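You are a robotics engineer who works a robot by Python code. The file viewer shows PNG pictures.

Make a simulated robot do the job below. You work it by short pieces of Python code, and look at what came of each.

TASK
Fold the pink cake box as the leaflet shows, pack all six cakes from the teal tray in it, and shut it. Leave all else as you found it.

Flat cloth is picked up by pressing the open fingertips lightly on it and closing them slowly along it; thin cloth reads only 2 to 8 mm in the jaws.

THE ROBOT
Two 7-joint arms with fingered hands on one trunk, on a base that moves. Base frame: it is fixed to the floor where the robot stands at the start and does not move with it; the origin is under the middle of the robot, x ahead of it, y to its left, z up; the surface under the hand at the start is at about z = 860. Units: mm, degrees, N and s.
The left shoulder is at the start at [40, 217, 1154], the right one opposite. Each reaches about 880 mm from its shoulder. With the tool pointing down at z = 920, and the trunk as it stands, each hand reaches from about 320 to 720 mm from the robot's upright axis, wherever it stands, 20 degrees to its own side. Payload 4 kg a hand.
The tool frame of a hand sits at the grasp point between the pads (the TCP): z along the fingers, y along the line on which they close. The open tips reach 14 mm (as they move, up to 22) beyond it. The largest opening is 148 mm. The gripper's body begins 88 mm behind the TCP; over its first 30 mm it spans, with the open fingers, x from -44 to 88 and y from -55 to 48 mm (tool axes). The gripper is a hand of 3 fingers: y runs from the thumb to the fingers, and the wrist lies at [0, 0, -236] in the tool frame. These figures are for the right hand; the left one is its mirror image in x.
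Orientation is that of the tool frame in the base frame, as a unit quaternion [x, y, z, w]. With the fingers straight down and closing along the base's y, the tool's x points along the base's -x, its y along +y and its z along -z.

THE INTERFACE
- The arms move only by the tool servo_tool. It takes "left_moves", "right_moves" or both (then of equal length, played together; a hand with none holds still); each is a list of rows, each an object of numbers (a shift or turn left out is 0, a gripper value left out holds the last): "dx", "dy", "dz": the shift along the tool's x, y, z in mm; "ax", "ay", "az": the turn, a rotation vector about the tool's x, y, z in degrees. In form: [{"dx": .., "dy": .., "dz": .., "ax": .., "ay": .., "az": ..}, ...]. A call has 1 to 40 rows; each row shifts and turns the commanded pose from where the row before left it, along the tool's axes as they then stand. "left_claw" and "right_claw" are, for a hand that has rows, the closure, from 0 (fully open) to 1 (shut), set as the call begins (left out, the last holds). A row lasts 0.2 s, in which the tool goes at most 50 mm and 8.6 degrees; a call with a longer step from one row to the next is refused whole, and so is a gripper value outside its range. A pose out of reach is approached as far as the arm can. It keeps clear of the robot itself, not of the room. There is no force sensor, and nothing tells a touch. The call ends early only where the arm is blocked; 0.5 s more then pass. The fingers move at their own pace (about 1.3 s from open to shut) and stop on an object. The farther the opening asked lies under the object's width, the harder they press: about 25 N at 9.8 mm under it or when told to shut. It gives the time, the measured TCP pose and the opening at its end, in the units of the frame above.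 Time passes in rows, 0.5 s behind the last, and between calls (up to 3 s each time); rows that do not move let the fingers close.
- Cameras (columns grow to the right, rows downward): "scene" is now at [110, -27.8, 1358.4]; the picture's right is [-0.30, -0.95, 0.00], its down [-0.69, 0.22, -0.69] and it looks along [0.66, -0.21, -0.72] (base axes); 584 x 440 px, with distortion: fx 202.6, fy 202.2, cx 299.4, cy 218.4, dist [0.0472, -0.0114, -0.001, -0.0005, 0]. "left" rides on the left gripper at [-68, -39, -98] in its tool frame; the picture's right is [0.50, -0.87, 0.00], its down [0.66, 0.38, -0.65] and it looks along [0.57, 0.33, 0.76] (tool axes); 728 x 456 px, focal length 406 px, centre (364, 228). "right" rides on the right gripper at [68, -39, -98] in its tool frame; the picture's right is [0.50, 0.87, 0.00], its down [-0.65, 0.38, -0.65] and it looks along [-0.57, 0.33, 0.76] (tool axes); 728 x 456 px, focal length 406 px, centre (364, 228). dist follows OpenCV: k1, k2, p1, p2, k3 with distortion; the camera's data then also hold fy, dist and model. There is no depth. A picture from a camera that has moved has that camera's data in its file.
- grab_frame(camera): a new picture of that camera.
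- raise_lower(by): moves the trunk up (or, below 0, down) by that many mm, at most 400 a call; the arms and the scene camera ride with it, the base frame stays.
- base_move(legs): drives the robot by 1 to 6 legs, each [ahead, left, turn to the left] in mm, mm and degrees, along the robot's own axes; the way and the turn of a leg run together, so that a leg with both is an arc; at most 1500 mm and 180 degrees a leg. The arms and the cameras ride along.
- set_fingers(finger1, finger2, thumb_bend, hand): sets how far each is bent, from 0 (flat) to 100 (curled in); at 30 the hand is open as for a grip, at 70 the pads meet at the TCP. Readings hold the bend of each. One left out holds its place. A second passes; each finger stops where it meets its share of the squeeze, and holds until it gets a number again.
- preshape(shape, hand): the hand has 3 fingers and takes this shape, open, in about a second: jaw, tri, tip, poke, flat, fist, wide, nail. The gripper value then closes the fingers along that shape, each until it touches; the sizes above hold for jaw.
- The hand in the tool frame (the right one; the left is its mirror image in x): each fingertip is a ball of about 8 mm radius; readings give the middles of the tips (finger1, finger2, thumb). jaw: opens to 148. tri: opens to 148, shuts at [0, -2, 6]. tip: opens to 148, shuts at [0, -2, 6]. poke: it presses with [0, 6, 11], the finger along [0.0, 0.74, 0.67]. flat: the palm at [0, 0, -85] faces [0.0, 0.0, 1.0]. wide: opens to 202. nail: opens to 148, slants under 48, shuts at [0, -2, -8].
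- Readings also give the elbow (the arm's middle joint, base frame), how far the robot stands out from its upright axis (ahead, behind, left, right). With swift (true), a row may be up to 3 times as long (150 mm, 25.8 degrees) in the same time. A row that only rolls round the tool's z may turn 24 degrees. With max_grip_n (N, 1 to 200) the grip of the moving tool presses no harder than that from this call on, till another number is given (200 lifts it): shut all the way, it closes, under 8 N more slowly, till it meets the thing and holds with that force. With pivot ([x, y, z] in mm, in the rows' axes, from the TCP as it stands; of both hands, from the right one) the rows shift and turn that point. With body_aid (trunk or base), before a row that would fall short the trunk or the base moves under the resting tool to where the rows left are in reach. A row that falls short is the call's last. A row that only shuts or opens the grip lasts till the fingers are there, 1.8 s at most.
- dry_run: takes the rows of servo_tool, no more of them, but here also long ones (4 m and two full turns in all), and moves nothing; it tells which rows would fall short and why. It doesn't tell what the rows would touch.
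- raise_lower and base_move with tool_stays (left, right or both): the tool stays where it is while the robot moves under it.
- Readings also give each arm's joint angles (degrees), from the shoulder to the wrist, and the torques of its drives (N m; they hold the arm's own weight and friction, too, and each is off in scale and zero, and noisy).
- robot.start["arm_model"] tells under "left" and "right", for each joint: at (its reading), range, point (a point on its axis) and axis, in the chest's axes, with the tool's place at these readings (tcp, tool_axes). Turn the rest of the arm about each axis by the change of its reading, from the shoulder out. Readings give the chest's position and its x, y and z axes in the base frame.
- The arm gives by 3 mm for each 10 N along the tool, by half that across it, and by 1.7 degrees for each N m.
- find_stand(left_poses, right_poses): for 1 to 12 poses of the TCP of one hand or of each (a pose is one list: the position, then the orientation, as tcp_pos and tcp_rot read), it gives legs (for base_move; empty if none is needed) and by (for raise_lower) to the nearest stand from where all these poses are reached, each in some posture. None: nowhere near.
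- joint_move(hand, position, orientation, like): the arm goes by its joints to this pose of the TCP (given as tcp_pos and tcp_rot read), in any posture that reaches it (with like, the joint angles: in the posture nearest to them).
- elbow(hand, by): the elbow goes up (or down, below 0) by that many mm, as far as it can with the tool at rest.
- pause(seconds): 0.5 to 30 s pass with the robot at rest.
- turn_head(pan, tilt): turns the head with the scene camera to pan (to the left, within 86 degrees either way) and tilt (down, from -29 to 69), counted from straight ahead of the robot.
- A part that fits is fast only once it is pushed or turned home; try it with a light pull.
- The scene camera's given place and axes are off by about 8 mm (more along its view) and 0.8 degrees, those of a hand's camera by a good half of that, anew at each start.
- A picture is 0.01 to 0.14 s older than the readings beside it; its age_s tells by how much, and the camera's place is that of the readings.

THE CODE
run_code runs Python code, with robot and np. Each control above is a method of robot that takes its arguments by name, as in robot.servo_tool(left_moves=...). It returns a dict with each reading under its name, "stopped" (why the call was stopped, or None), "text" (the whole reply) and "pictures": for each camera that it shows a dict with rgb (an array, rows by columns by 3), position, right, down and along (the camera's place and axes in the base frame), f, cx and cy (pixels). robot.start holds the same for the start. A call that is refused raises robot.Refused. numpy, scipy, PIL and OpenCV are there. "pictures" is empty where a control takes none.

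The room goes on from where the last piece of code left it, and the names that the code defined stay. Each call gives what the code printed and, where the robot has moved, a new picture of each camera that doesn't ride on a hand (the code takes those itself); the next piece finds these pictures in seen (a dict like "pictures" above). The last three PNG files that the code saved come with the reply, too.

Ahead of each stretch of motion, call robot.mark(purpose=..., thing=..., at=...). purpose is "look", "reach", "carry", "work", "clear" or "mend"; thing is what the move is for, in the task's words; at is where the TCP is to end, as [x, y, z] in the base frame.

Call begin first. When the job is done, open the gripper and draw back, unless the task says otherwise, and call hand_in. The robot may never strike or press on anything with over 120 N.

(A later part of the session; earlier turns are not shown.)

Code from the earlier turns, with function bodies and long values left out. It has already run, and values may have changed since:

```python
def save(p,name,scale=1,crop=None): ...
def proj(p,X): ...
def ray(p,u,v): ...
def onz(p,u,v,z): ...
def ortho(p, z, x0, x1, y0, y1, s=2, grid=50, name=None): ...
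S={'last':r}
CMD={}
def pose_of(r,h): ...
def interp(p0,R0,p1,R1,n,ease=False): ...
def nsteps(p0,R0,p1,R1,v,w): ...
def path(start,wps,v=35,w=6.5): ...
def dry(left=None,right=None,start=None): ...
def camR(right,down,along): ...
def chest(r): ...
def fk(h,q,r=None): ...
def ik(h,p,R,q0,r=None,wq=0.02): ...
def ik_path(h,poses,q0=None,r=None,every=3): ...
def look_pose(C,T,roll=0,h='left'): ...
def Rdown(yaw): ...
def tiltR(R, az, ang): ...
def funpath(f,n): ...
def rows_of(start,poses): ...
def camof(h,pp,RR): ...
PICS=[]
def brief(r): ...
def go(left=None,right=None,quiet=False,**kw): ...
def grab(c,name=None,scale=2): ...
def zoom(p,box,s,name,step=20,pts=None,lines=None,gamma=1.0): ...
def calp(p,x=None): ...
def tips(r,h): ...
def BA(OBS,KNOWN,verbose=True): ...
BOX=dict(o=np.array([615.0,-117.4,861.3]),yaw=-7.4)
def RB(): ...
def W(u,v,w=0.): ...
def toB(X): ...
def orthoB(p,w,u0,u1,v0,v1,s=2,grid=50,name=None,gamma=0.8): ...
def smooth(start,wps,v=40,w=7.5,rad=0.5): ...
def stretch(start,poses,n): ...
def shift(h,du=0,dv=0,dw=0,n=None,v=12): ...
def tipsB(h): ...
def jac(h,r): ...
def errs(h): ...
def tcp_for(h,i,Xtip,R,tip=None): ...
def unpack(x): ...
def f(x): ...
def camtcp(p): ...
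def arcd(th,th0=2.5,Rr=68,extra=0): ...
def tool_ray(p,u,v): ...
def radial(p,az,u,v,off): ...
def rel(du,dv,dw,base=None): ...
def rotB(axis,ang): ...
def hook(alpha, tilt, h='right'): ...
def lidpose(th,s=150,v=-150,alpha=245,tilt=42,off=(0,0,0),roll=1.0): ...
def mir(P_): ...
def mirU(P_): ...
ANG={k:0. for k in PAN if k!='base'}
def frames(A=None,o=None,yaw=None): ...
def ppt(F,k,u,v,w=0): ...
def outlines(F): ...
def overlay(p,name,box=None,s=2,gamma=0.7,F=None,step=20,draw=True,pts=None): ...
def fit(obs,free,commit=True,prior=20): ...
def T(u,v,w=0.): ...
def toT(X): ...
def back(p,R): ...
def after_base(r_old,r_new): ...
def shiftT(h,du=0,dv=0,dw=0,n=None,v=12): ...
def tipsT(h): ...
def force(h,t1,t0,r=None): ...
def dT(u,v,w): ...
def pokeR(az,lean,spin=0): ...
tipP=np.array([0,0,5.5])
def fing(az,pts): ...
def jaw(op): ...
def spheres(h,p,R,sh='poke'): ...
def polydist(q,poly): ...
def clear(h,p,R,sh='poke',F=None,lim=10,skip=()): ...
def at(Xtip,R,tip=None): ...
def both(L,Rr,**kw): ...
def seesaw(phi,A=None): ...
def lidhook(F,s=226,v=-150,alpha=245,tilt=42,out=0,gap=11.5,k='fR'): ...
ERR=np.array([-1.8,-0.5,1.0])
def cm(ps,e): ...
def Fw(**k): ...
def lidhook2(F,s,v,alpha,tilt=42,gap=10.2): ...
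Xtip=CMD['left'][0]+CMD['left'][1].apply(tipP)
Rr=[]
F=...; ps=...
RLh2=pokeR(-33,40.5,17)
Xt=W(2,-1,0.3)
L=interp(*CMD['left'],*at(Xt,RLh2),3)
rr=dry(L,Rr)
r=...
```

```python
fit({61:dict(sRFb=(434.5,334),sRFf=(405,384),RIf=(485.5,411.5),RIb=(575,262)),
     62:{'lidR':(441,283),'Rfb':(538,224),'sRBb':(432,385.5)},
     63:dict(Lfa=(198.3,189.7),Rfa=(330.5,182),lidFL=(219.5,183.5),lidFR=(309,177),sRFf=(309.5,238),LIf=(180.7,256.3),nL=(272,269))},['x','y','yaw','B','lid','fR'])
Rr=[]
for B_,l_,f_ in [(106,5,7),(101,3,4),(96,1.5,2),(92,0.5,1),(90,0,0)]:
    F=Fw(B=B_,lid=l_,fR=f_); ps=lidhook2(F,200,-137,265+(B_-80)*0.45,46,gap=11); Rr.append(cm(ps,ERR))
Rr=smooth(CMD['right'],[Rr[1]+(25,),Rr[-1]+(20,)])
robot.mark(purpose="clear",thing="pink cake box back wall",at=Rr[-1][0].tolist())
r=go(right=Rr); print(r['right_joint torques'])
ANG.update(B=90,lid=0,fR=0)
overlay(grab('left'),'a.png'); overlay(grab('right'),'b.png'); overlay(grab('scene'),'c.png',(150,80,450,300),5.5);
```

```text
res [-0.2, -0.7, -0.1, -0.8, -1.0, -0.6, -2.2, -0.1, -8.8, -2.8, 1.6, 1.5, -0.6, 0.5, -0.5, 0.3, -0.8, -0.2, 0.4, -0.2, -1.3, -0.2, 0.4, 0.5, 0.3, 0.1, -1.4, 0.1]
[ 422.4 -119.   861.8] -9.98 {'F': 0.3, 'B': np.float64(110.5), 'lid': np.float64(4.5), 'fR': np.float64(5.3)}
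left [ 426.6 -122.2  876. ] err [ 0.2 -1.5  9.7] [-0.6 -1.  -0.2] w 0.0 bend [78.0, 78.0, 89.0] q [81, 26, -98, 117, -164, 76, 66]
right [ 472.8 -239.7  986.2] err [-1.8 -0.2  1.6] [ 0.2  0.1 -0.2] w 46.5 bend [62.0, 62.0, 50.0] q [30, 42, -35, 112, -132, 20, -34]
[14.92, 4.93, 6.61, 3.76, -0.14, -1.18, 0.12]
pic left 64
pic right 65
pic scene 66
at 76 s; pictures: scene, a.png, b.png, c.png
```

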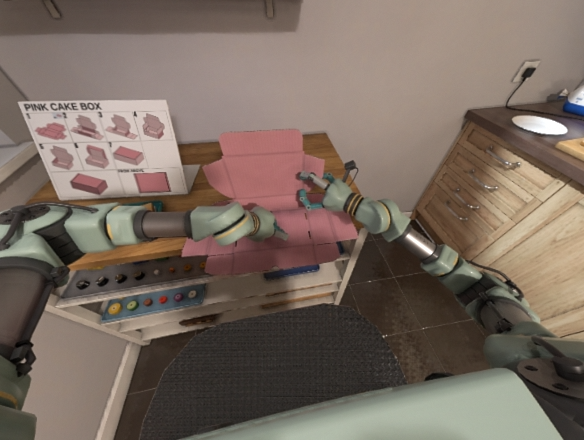

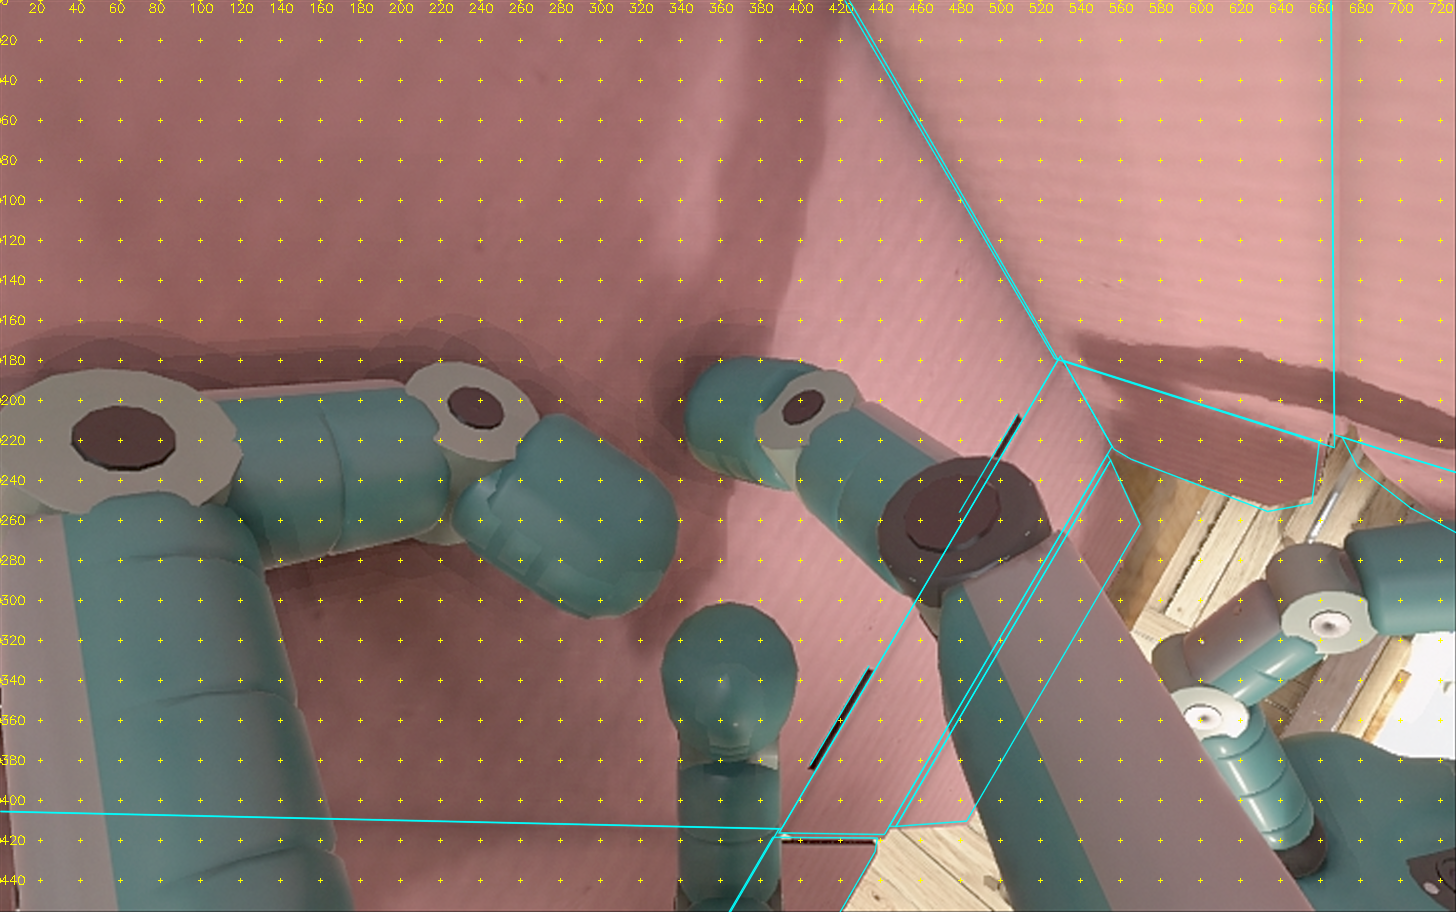

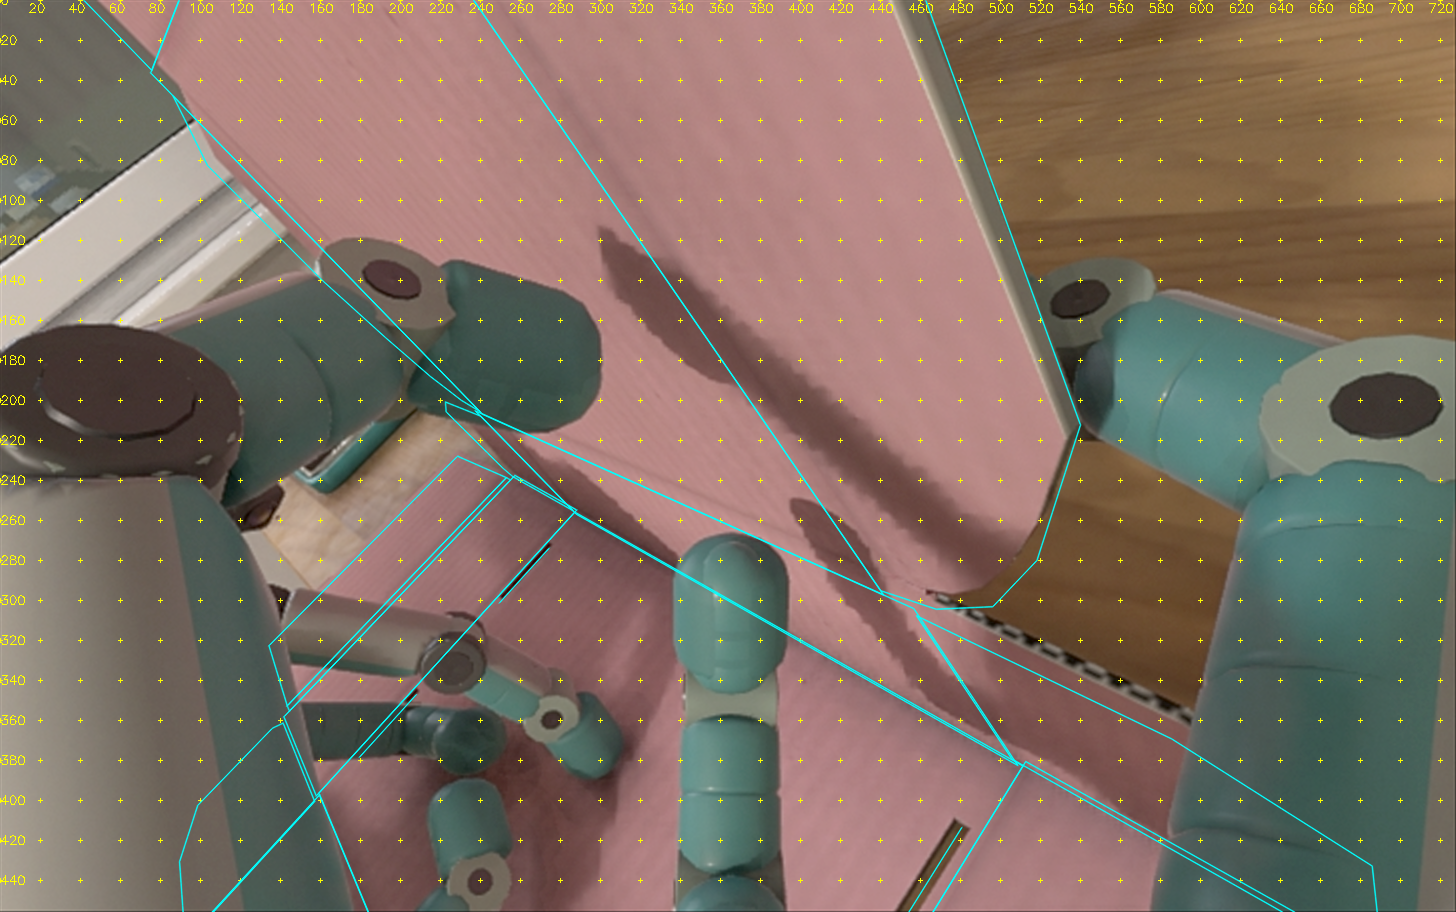

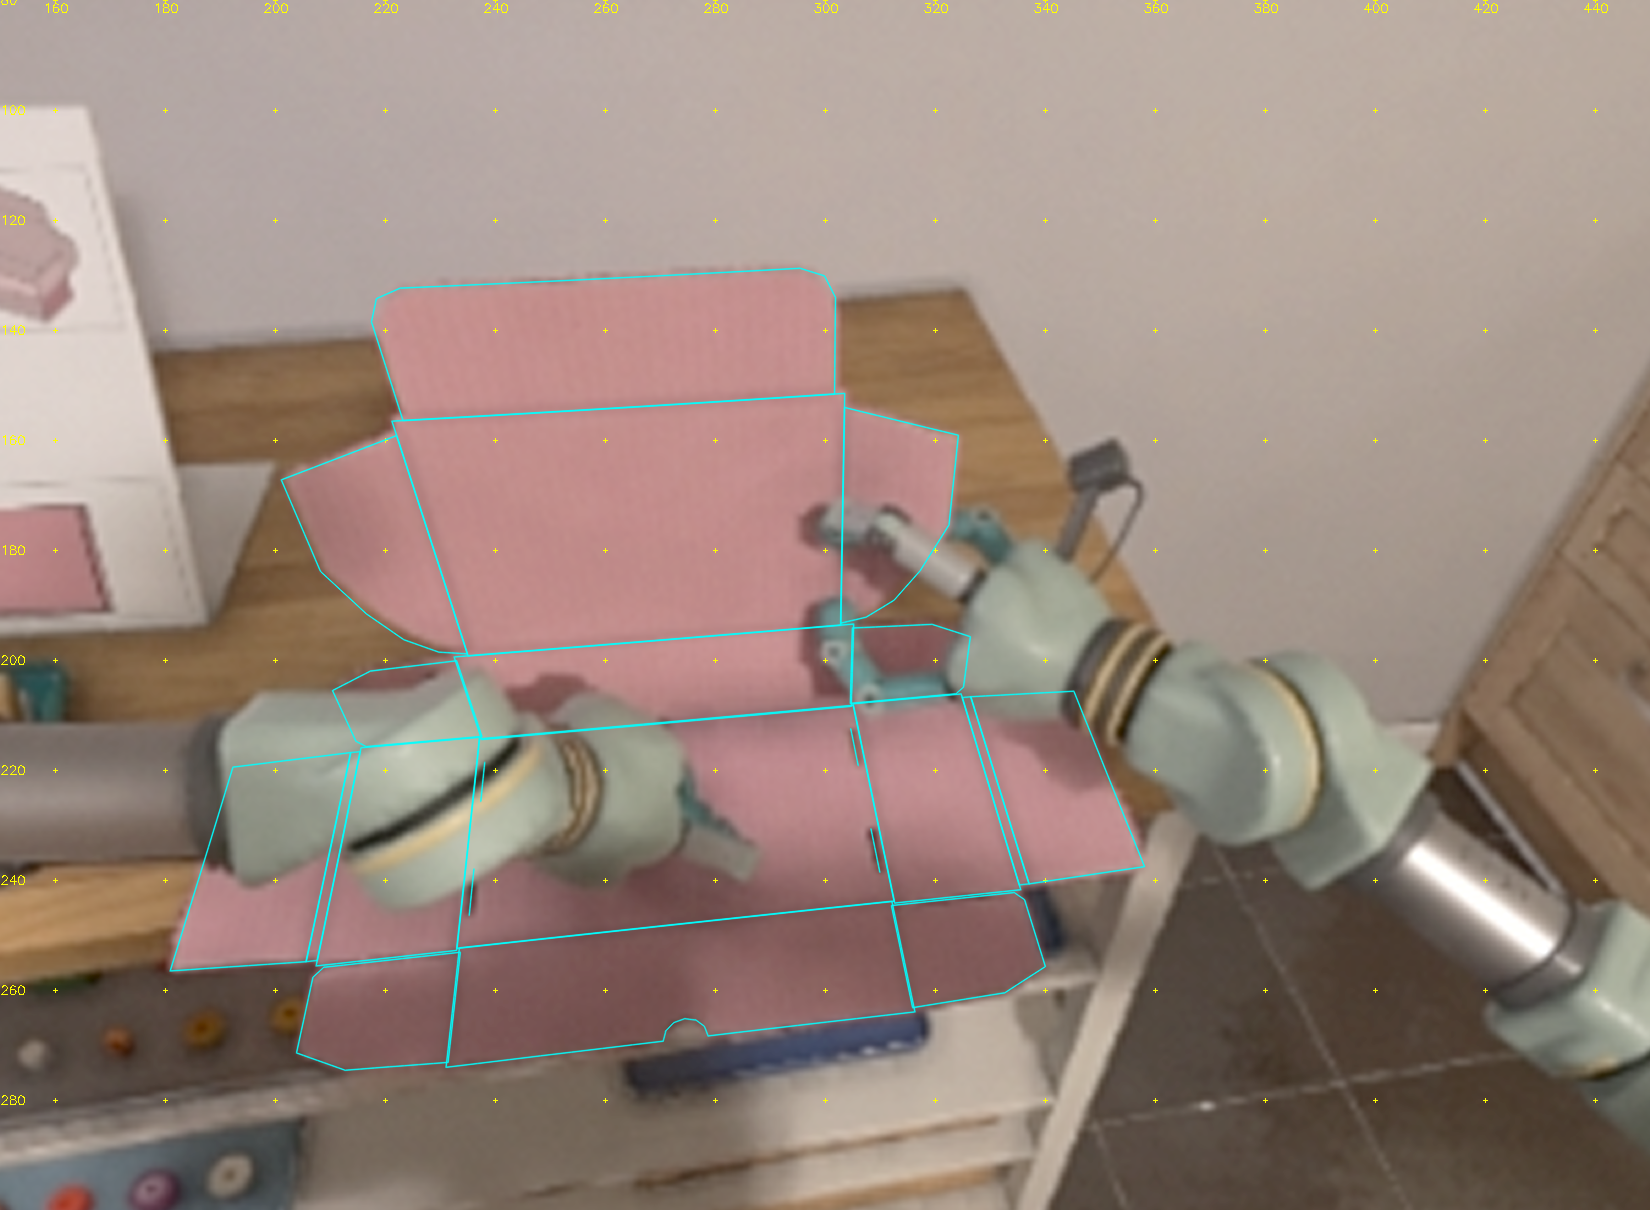

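```python
fit({64:dict(sRFb=(434.5,334.5),sRFf=(405,384),RIf=(485.5,411.5),sRBb=(510,207.5),RBEa=(634,255)),
     65:{'lidR':(463,296),'Rfb':(533,217),'sRBb':(481,412),'lidFL':(76,31)},
     66:dict(Lfa=(201.2,166.5),Rfa=(324,159),lidFL=(221.3,156),lidFR=(303,151.3),sRFf=(309.5,238),LIf=(180.7,256.3),nL=(271,269))},['x','y','yaw','B','lid','fR'])
F=Fw(B=74,lid=0,fR=0); ps=cm(lidhook2(F,203,-140,262,46,gap=12),ERR)
Rr=smooth(CMD['right'],[ps+(16,)])
robot.mark(purpose="clear",thing="pink cake box back wall",at=Rr[-1][0].tolist())
r=go(right=Rr); print(r['right_joint torques'])
ANG.update(B=75,lid=0,fR=0)
overlay(grab('left'),'a.png'); overlay(grab('right'),'b.png'); overlay(grab('scene'),'c.png',(150,80,450,300),5.5);
```

```text
res [-0.1, -0.7, -0.0, -0.7, -0.9, -0.5, -0.7, -0.2, 0.1, -0.3, -7.9, -0.6, 0.7, 0.4, -0.2, 0.5, 1.6, 1.6, -0.0, 0.2, 0.2, 0.3, 0.7, 0.3, -0.3, 0.0, 0.4, 0.5, 0.1, 0.3, -0.4, 0.2]
[ 422.4 -119.   861.8] -9.92 {'F': 0.3, 'B': np.float64(89.0), 'lid': np.float64(0.4), 'fR': np.float64(3.4)}
left [ 426.2 -122.   876.2] err [-0.2 -1.3  9.9] [-0.6 -1.  -0.2] w 0.0 bend [78.0, 78.0, 90.0] q [81, 26, -98, 117, -164, 76, 66]
right [ 508.3 -248.5  989.7] err [-2.4  0.5  2.4] [-0.   0.2 -0.4] w 46.7 bend [62.0, 62.0, 50.0] q [36, 39, -34, 106, -128, 32, -27]
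[16.96, 4.01, 6.79, 3.98, 0.01, -1.1, 0.04]
pic left 67
pic right 68
pic scene 69
at 77 s; pictures: scene, a.png, b.png, c.png
```

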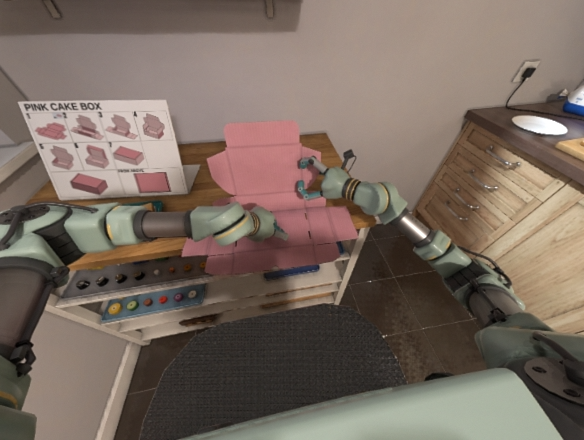

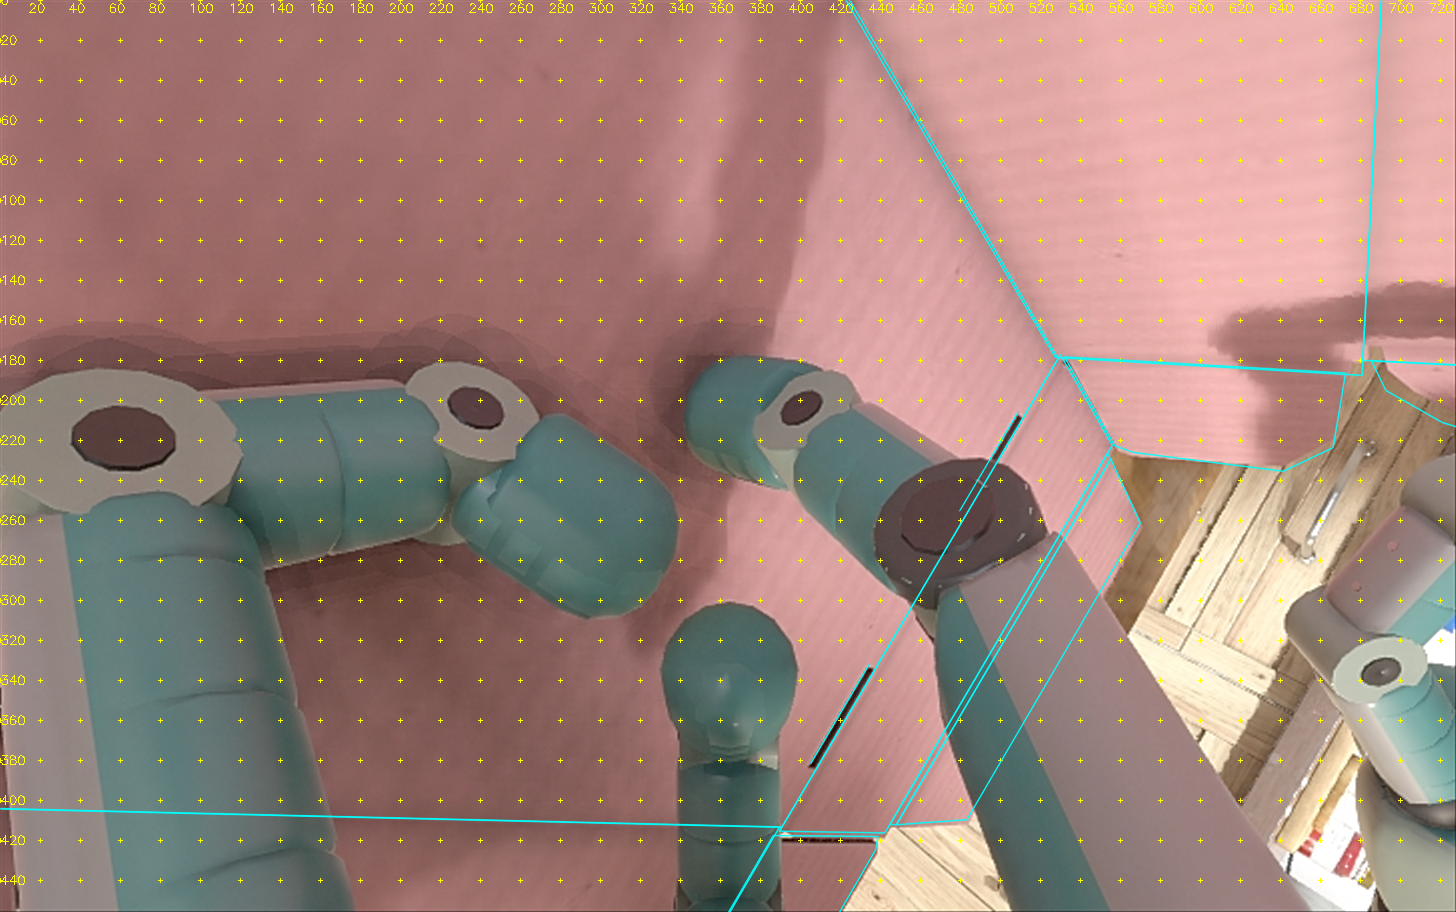

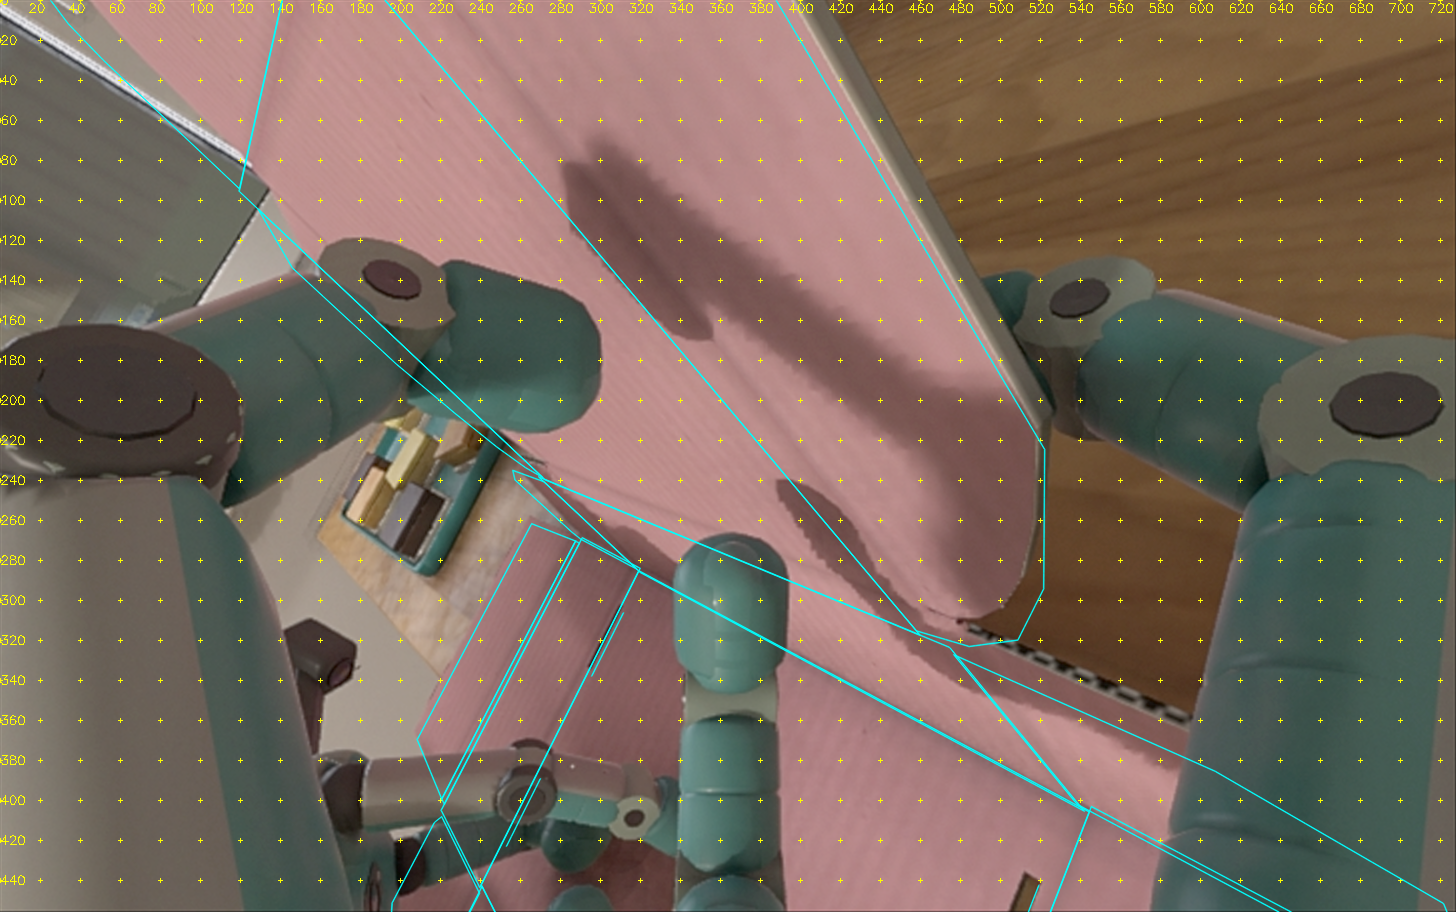

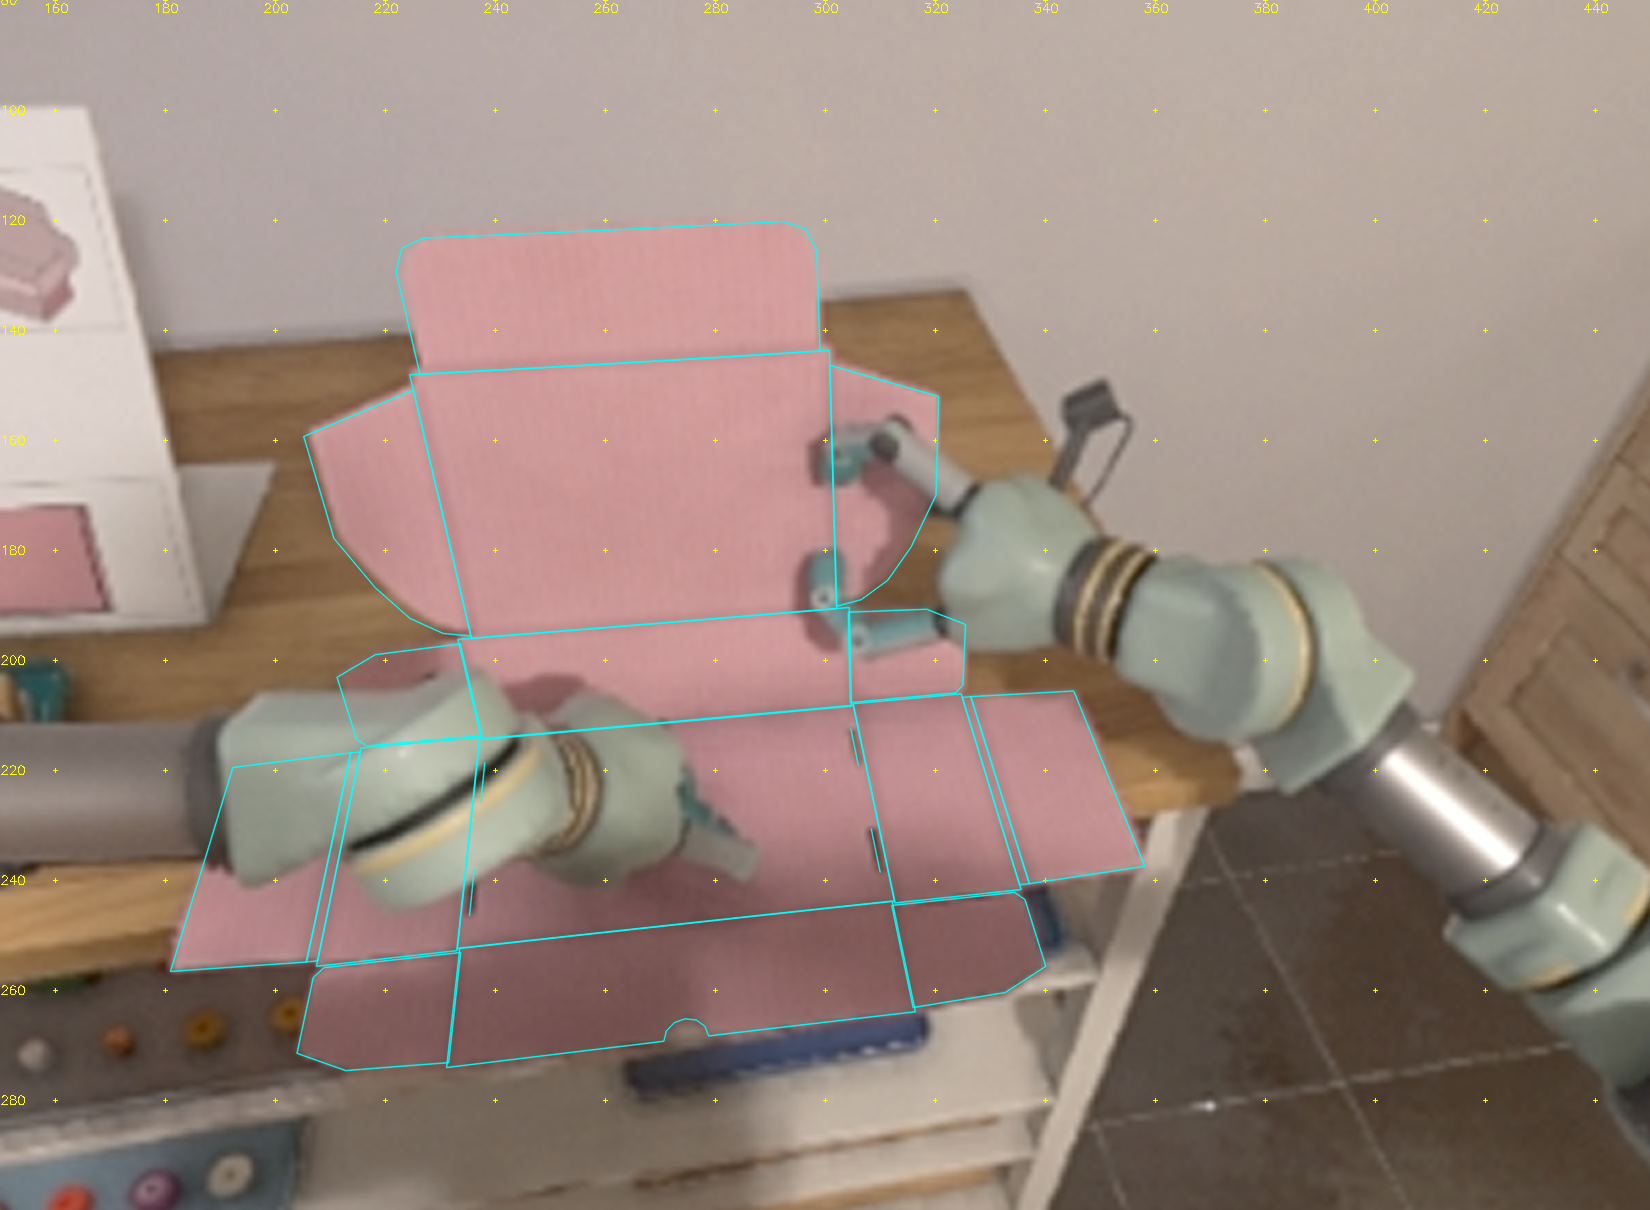

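```python
F=Fw(B=58,lid=0,fR=0); ps=cm(lidhook2(F,206,-146,256,46,gap=12),ERR)
Rr=smooth(CMD['right'],[ps+(16,)])
robot.mark(purpose="clear",thing="pink cake box back wall",at=Rr[-1][0].tolist())
r=go(right=Rr); print(r['right_joint torques'])
ANG.update(B=62,lid=0,fR=0)
overlay(grab('left'),'a.png'); overlay(grab('right'),'b.png'); overlay(grab('scene'),'c.png',(150,80,450,300),5.5);
```

```text
left [ 426.5 -122.2  876.1] err [ 0.1 -1.5  9.8] [-0.6 -1.  -0.2] w 0.0 bend [78.0, 78.0, 89.0] q [81, 26, -98, 117, -164, 76, 66]
right [ 543.5 -261.6  980. ] err [-2.3  0.2  1.6] [ 0.3 -0.2 -0.4] w 46.9 bend [62.0, 62.0, 50.0] q [42, 37, -34, 98, -124, 41, -20]
[18.72, 3.64, 6.34, 3.88, -0.04, -0.93, 0.08]
pic left 70
pic right 71
pic scene 72
at 79 s; pictures: scene, a.png, b.png, c.png
```

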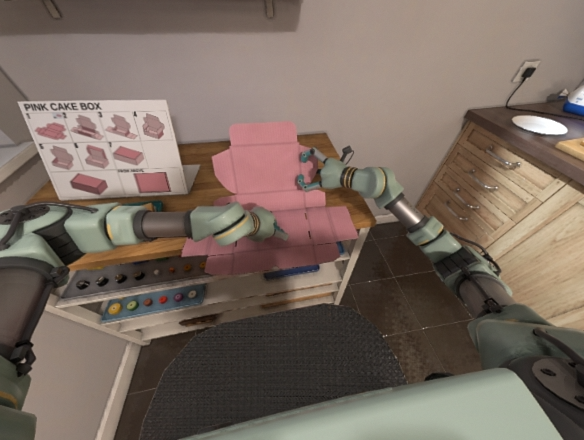

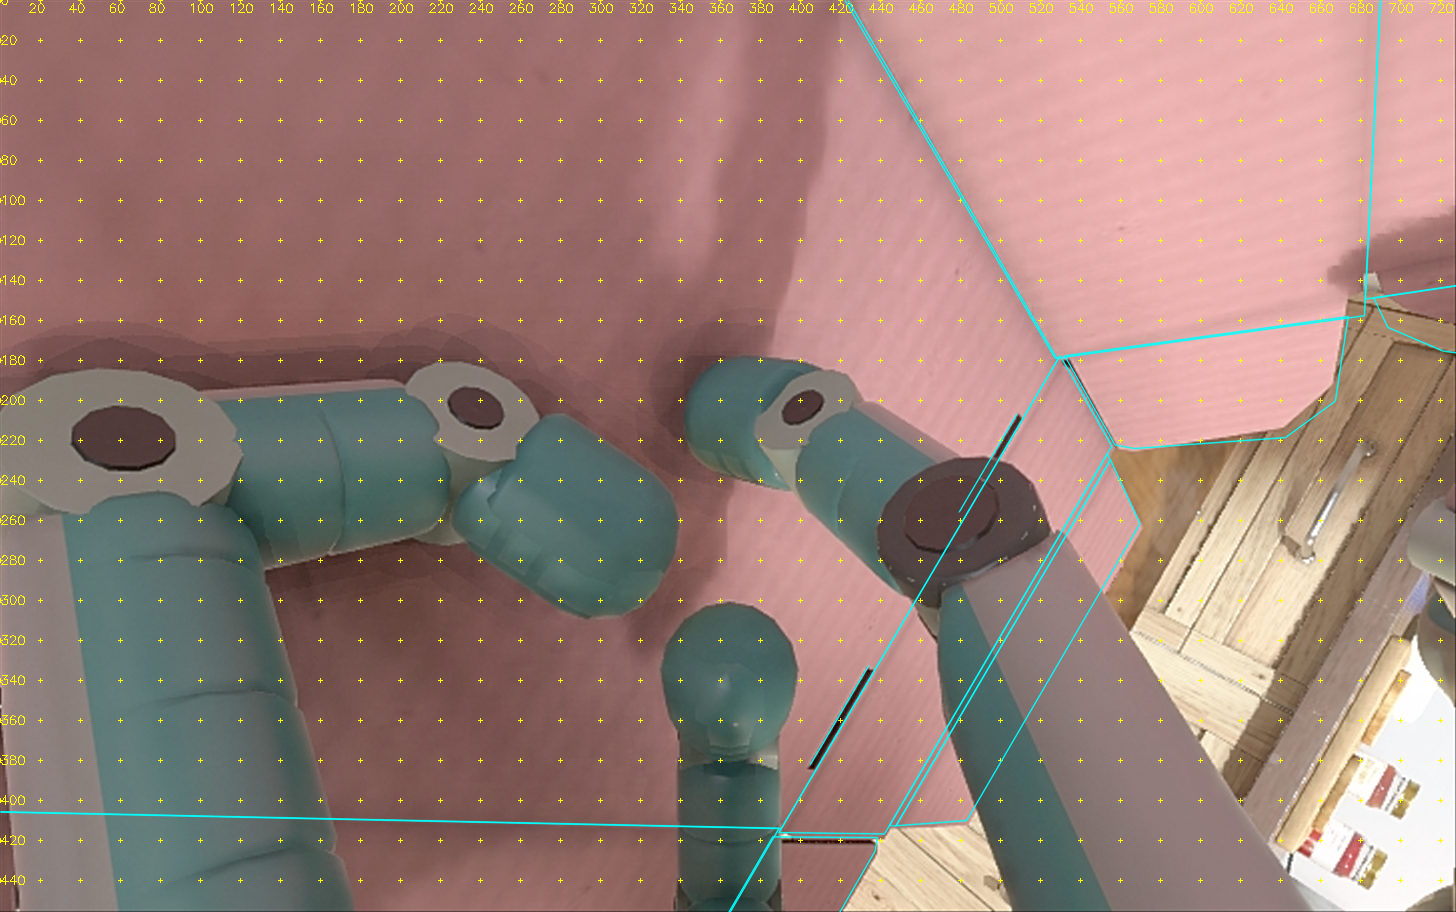

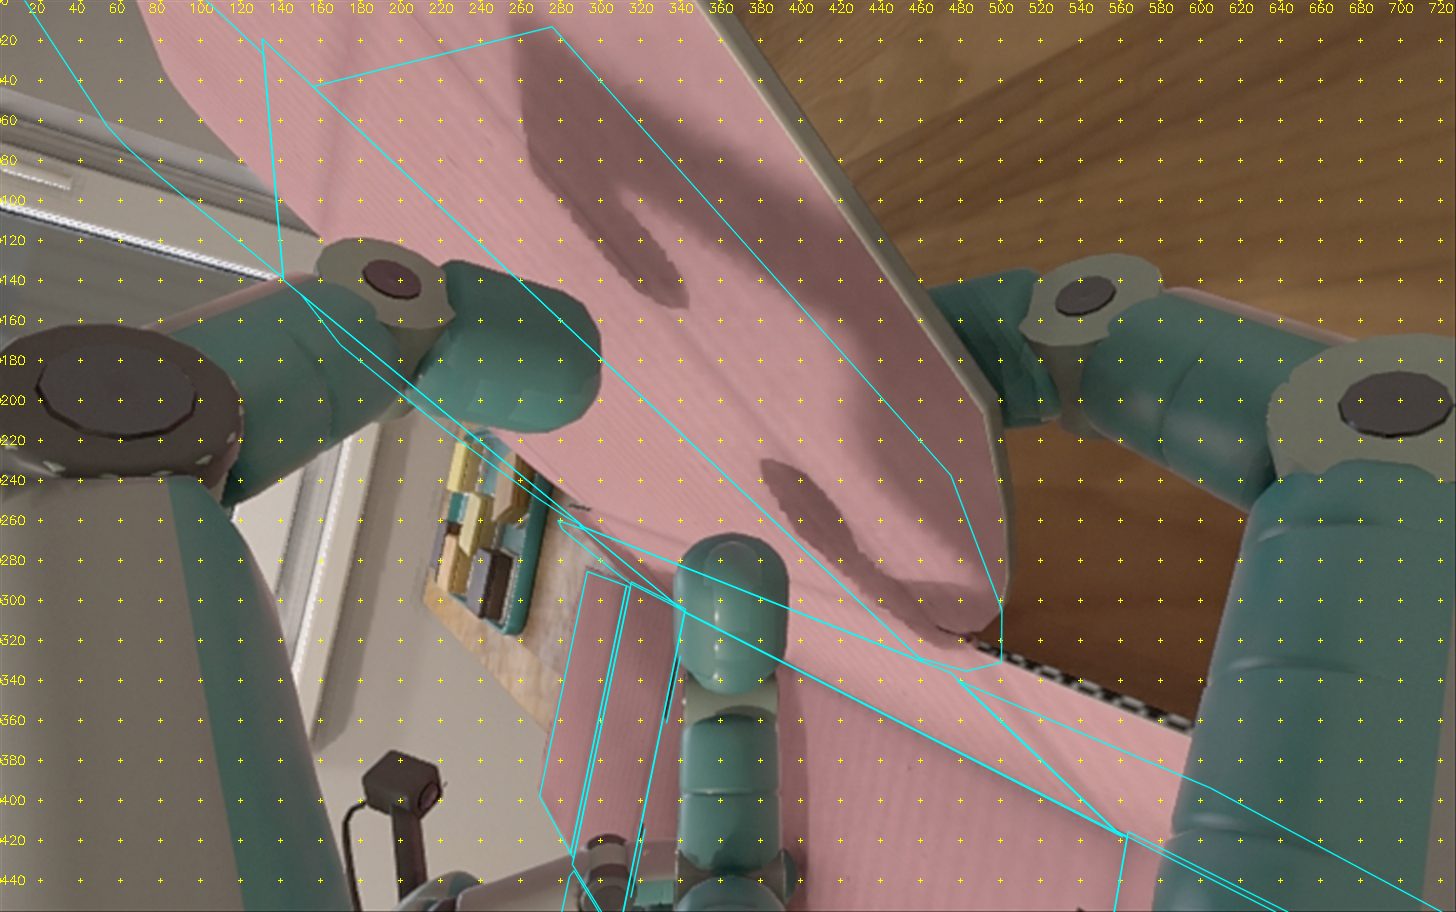

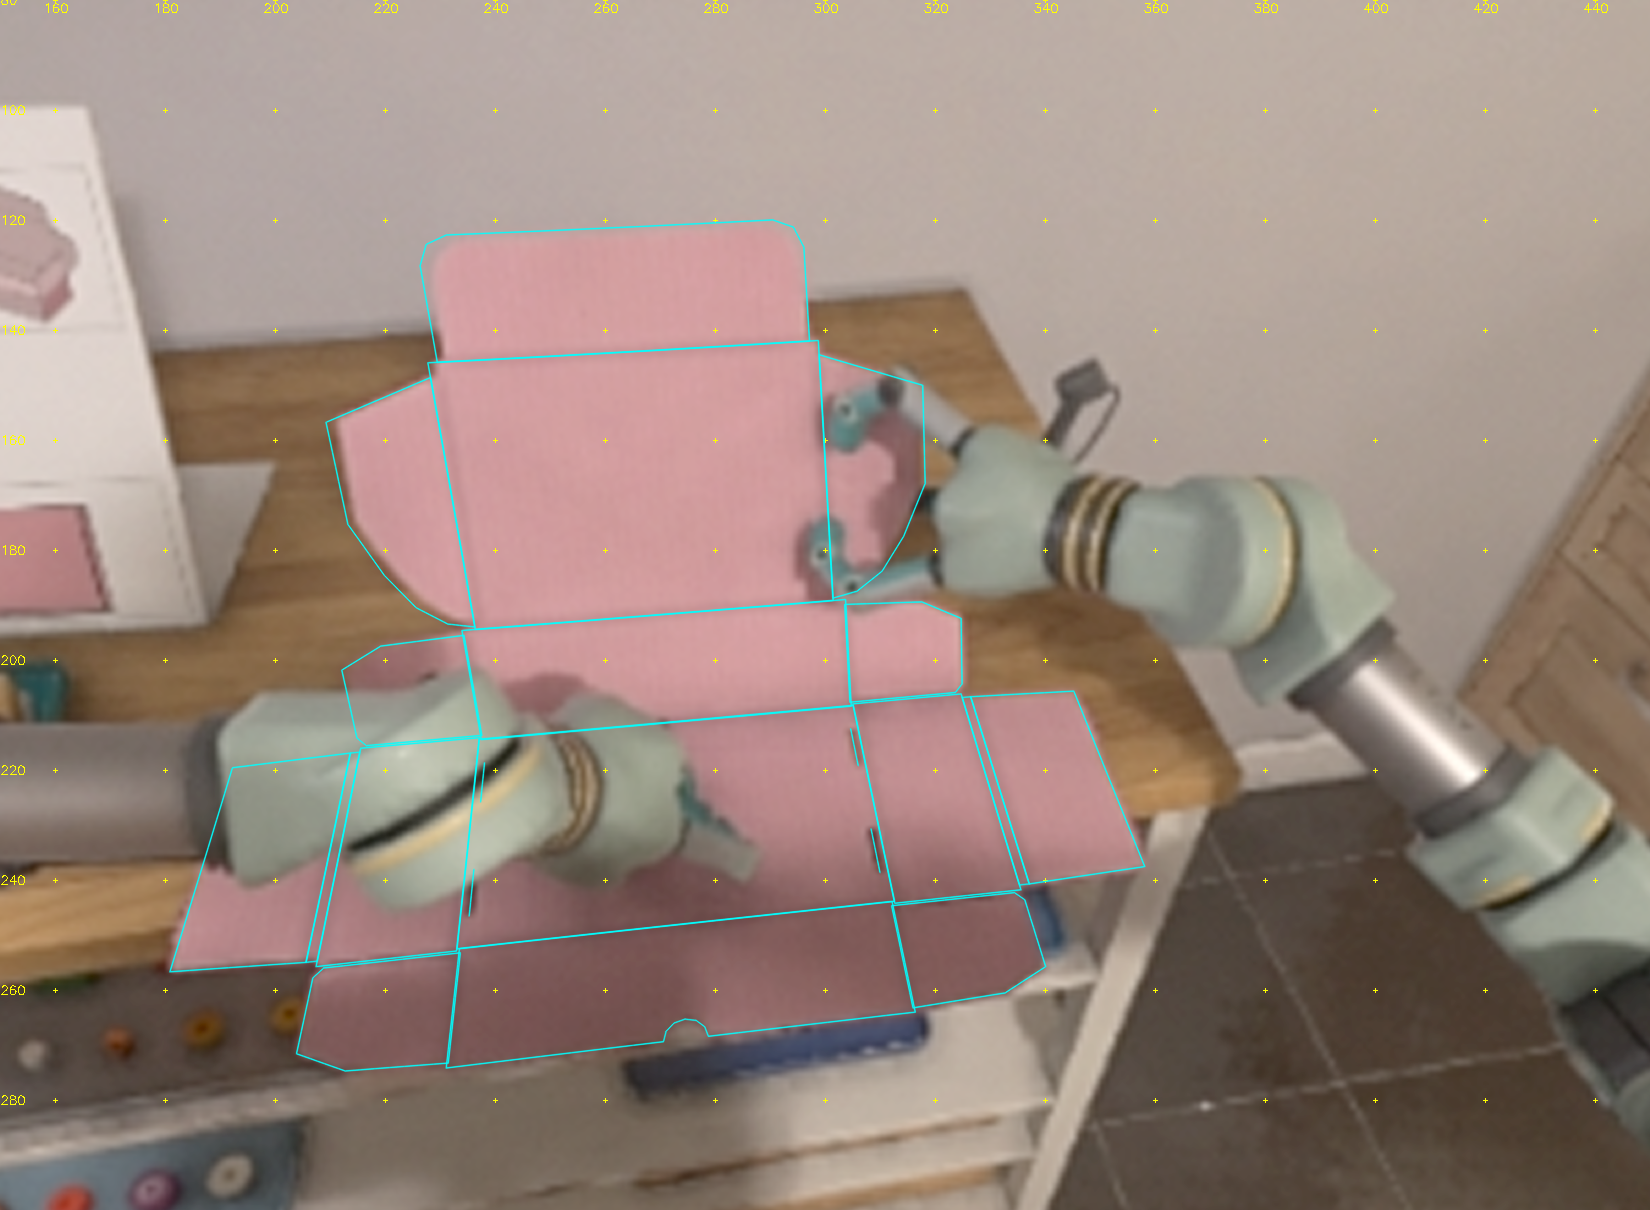

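```python
import inspect
ps=grab('scene'); pl=grab('left'); pr=grab('right')
print(len(PICS), list(PICS.keys())[-4:] if isinstance(PICS,dict) else '')
zoom(ps,(100,40,500,330),4,'a.png',step=0)
save(pl,'b.png',1.6); save(pr,'c.png',1.6)
print(S['last']['text'])
```

```text
pic scene 73
pic left 74
pic right 75
76 
t: 78.6
left_tcp_pos: [426.5, -122.2, 876.1]
left_tcp_rot: [-0.512, 0.782, -0.341, 0.101]
left_width: 0.0
left_shape: poke
left_bend: [78.0, 78.0, 89.0]
left_fingertips: [[-16.6, 8.7, -31.5], [16.0, 10.1, -31.9], [0.8, -0.3, 6.7]]
left_joint angles: [81.1, 26.1, -98.3, 117.1, -163.6, 76.3, 66.2]
left_joint torques: [8.12, -0.51, 1.77, 0.91, 1.67, 0.59, 0.0]
left_elbow: [323.4, 257.6, 1095.5]
right_tcp_pos: [543.5, -261.6, 980.0]
right_tcp_rot: [0.684, -0.373, 0.275, -0.563]
right_width: 46.9
right_shape: nail
right_bend: [62.0, 62.0, 50.0]
right_fingertips: [[26.4, 14.7, -7.6], [-26.0, 15.2, -8.1], [0.5, -29.8, -8.7]]
right_joint angles: [42.0, 36.8, -34.4, 98.1, -124.1, 41.3, -20.3]
right_joint torques: [18.72, 3.64, 6.34, 3.88, -0.04, -0.93, 0.08]
right_elbow: [107.6, -493.7, 941.6]
right joints allow a turn about the tool's z of: [240.0, -230.0]
trunk travel left (down, up): [-322.0, 183.0]
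robot x, y, heading: [-99.2, -43.5, -7.2]
stands out: [691.0, 276.0, 413.0, 503.0]
chest position: [-94.3, -45.7, 1151.7]
chest axes: [[0.9919, -0.1271, -0.0034], [0.1271, 0.9919, 0.0005], [0.0033, -0.0009, 1.0]]
head pan, tilt: [-9.9, 48.1]
at 79 s; pictures: a.png, b.png, c.png
```

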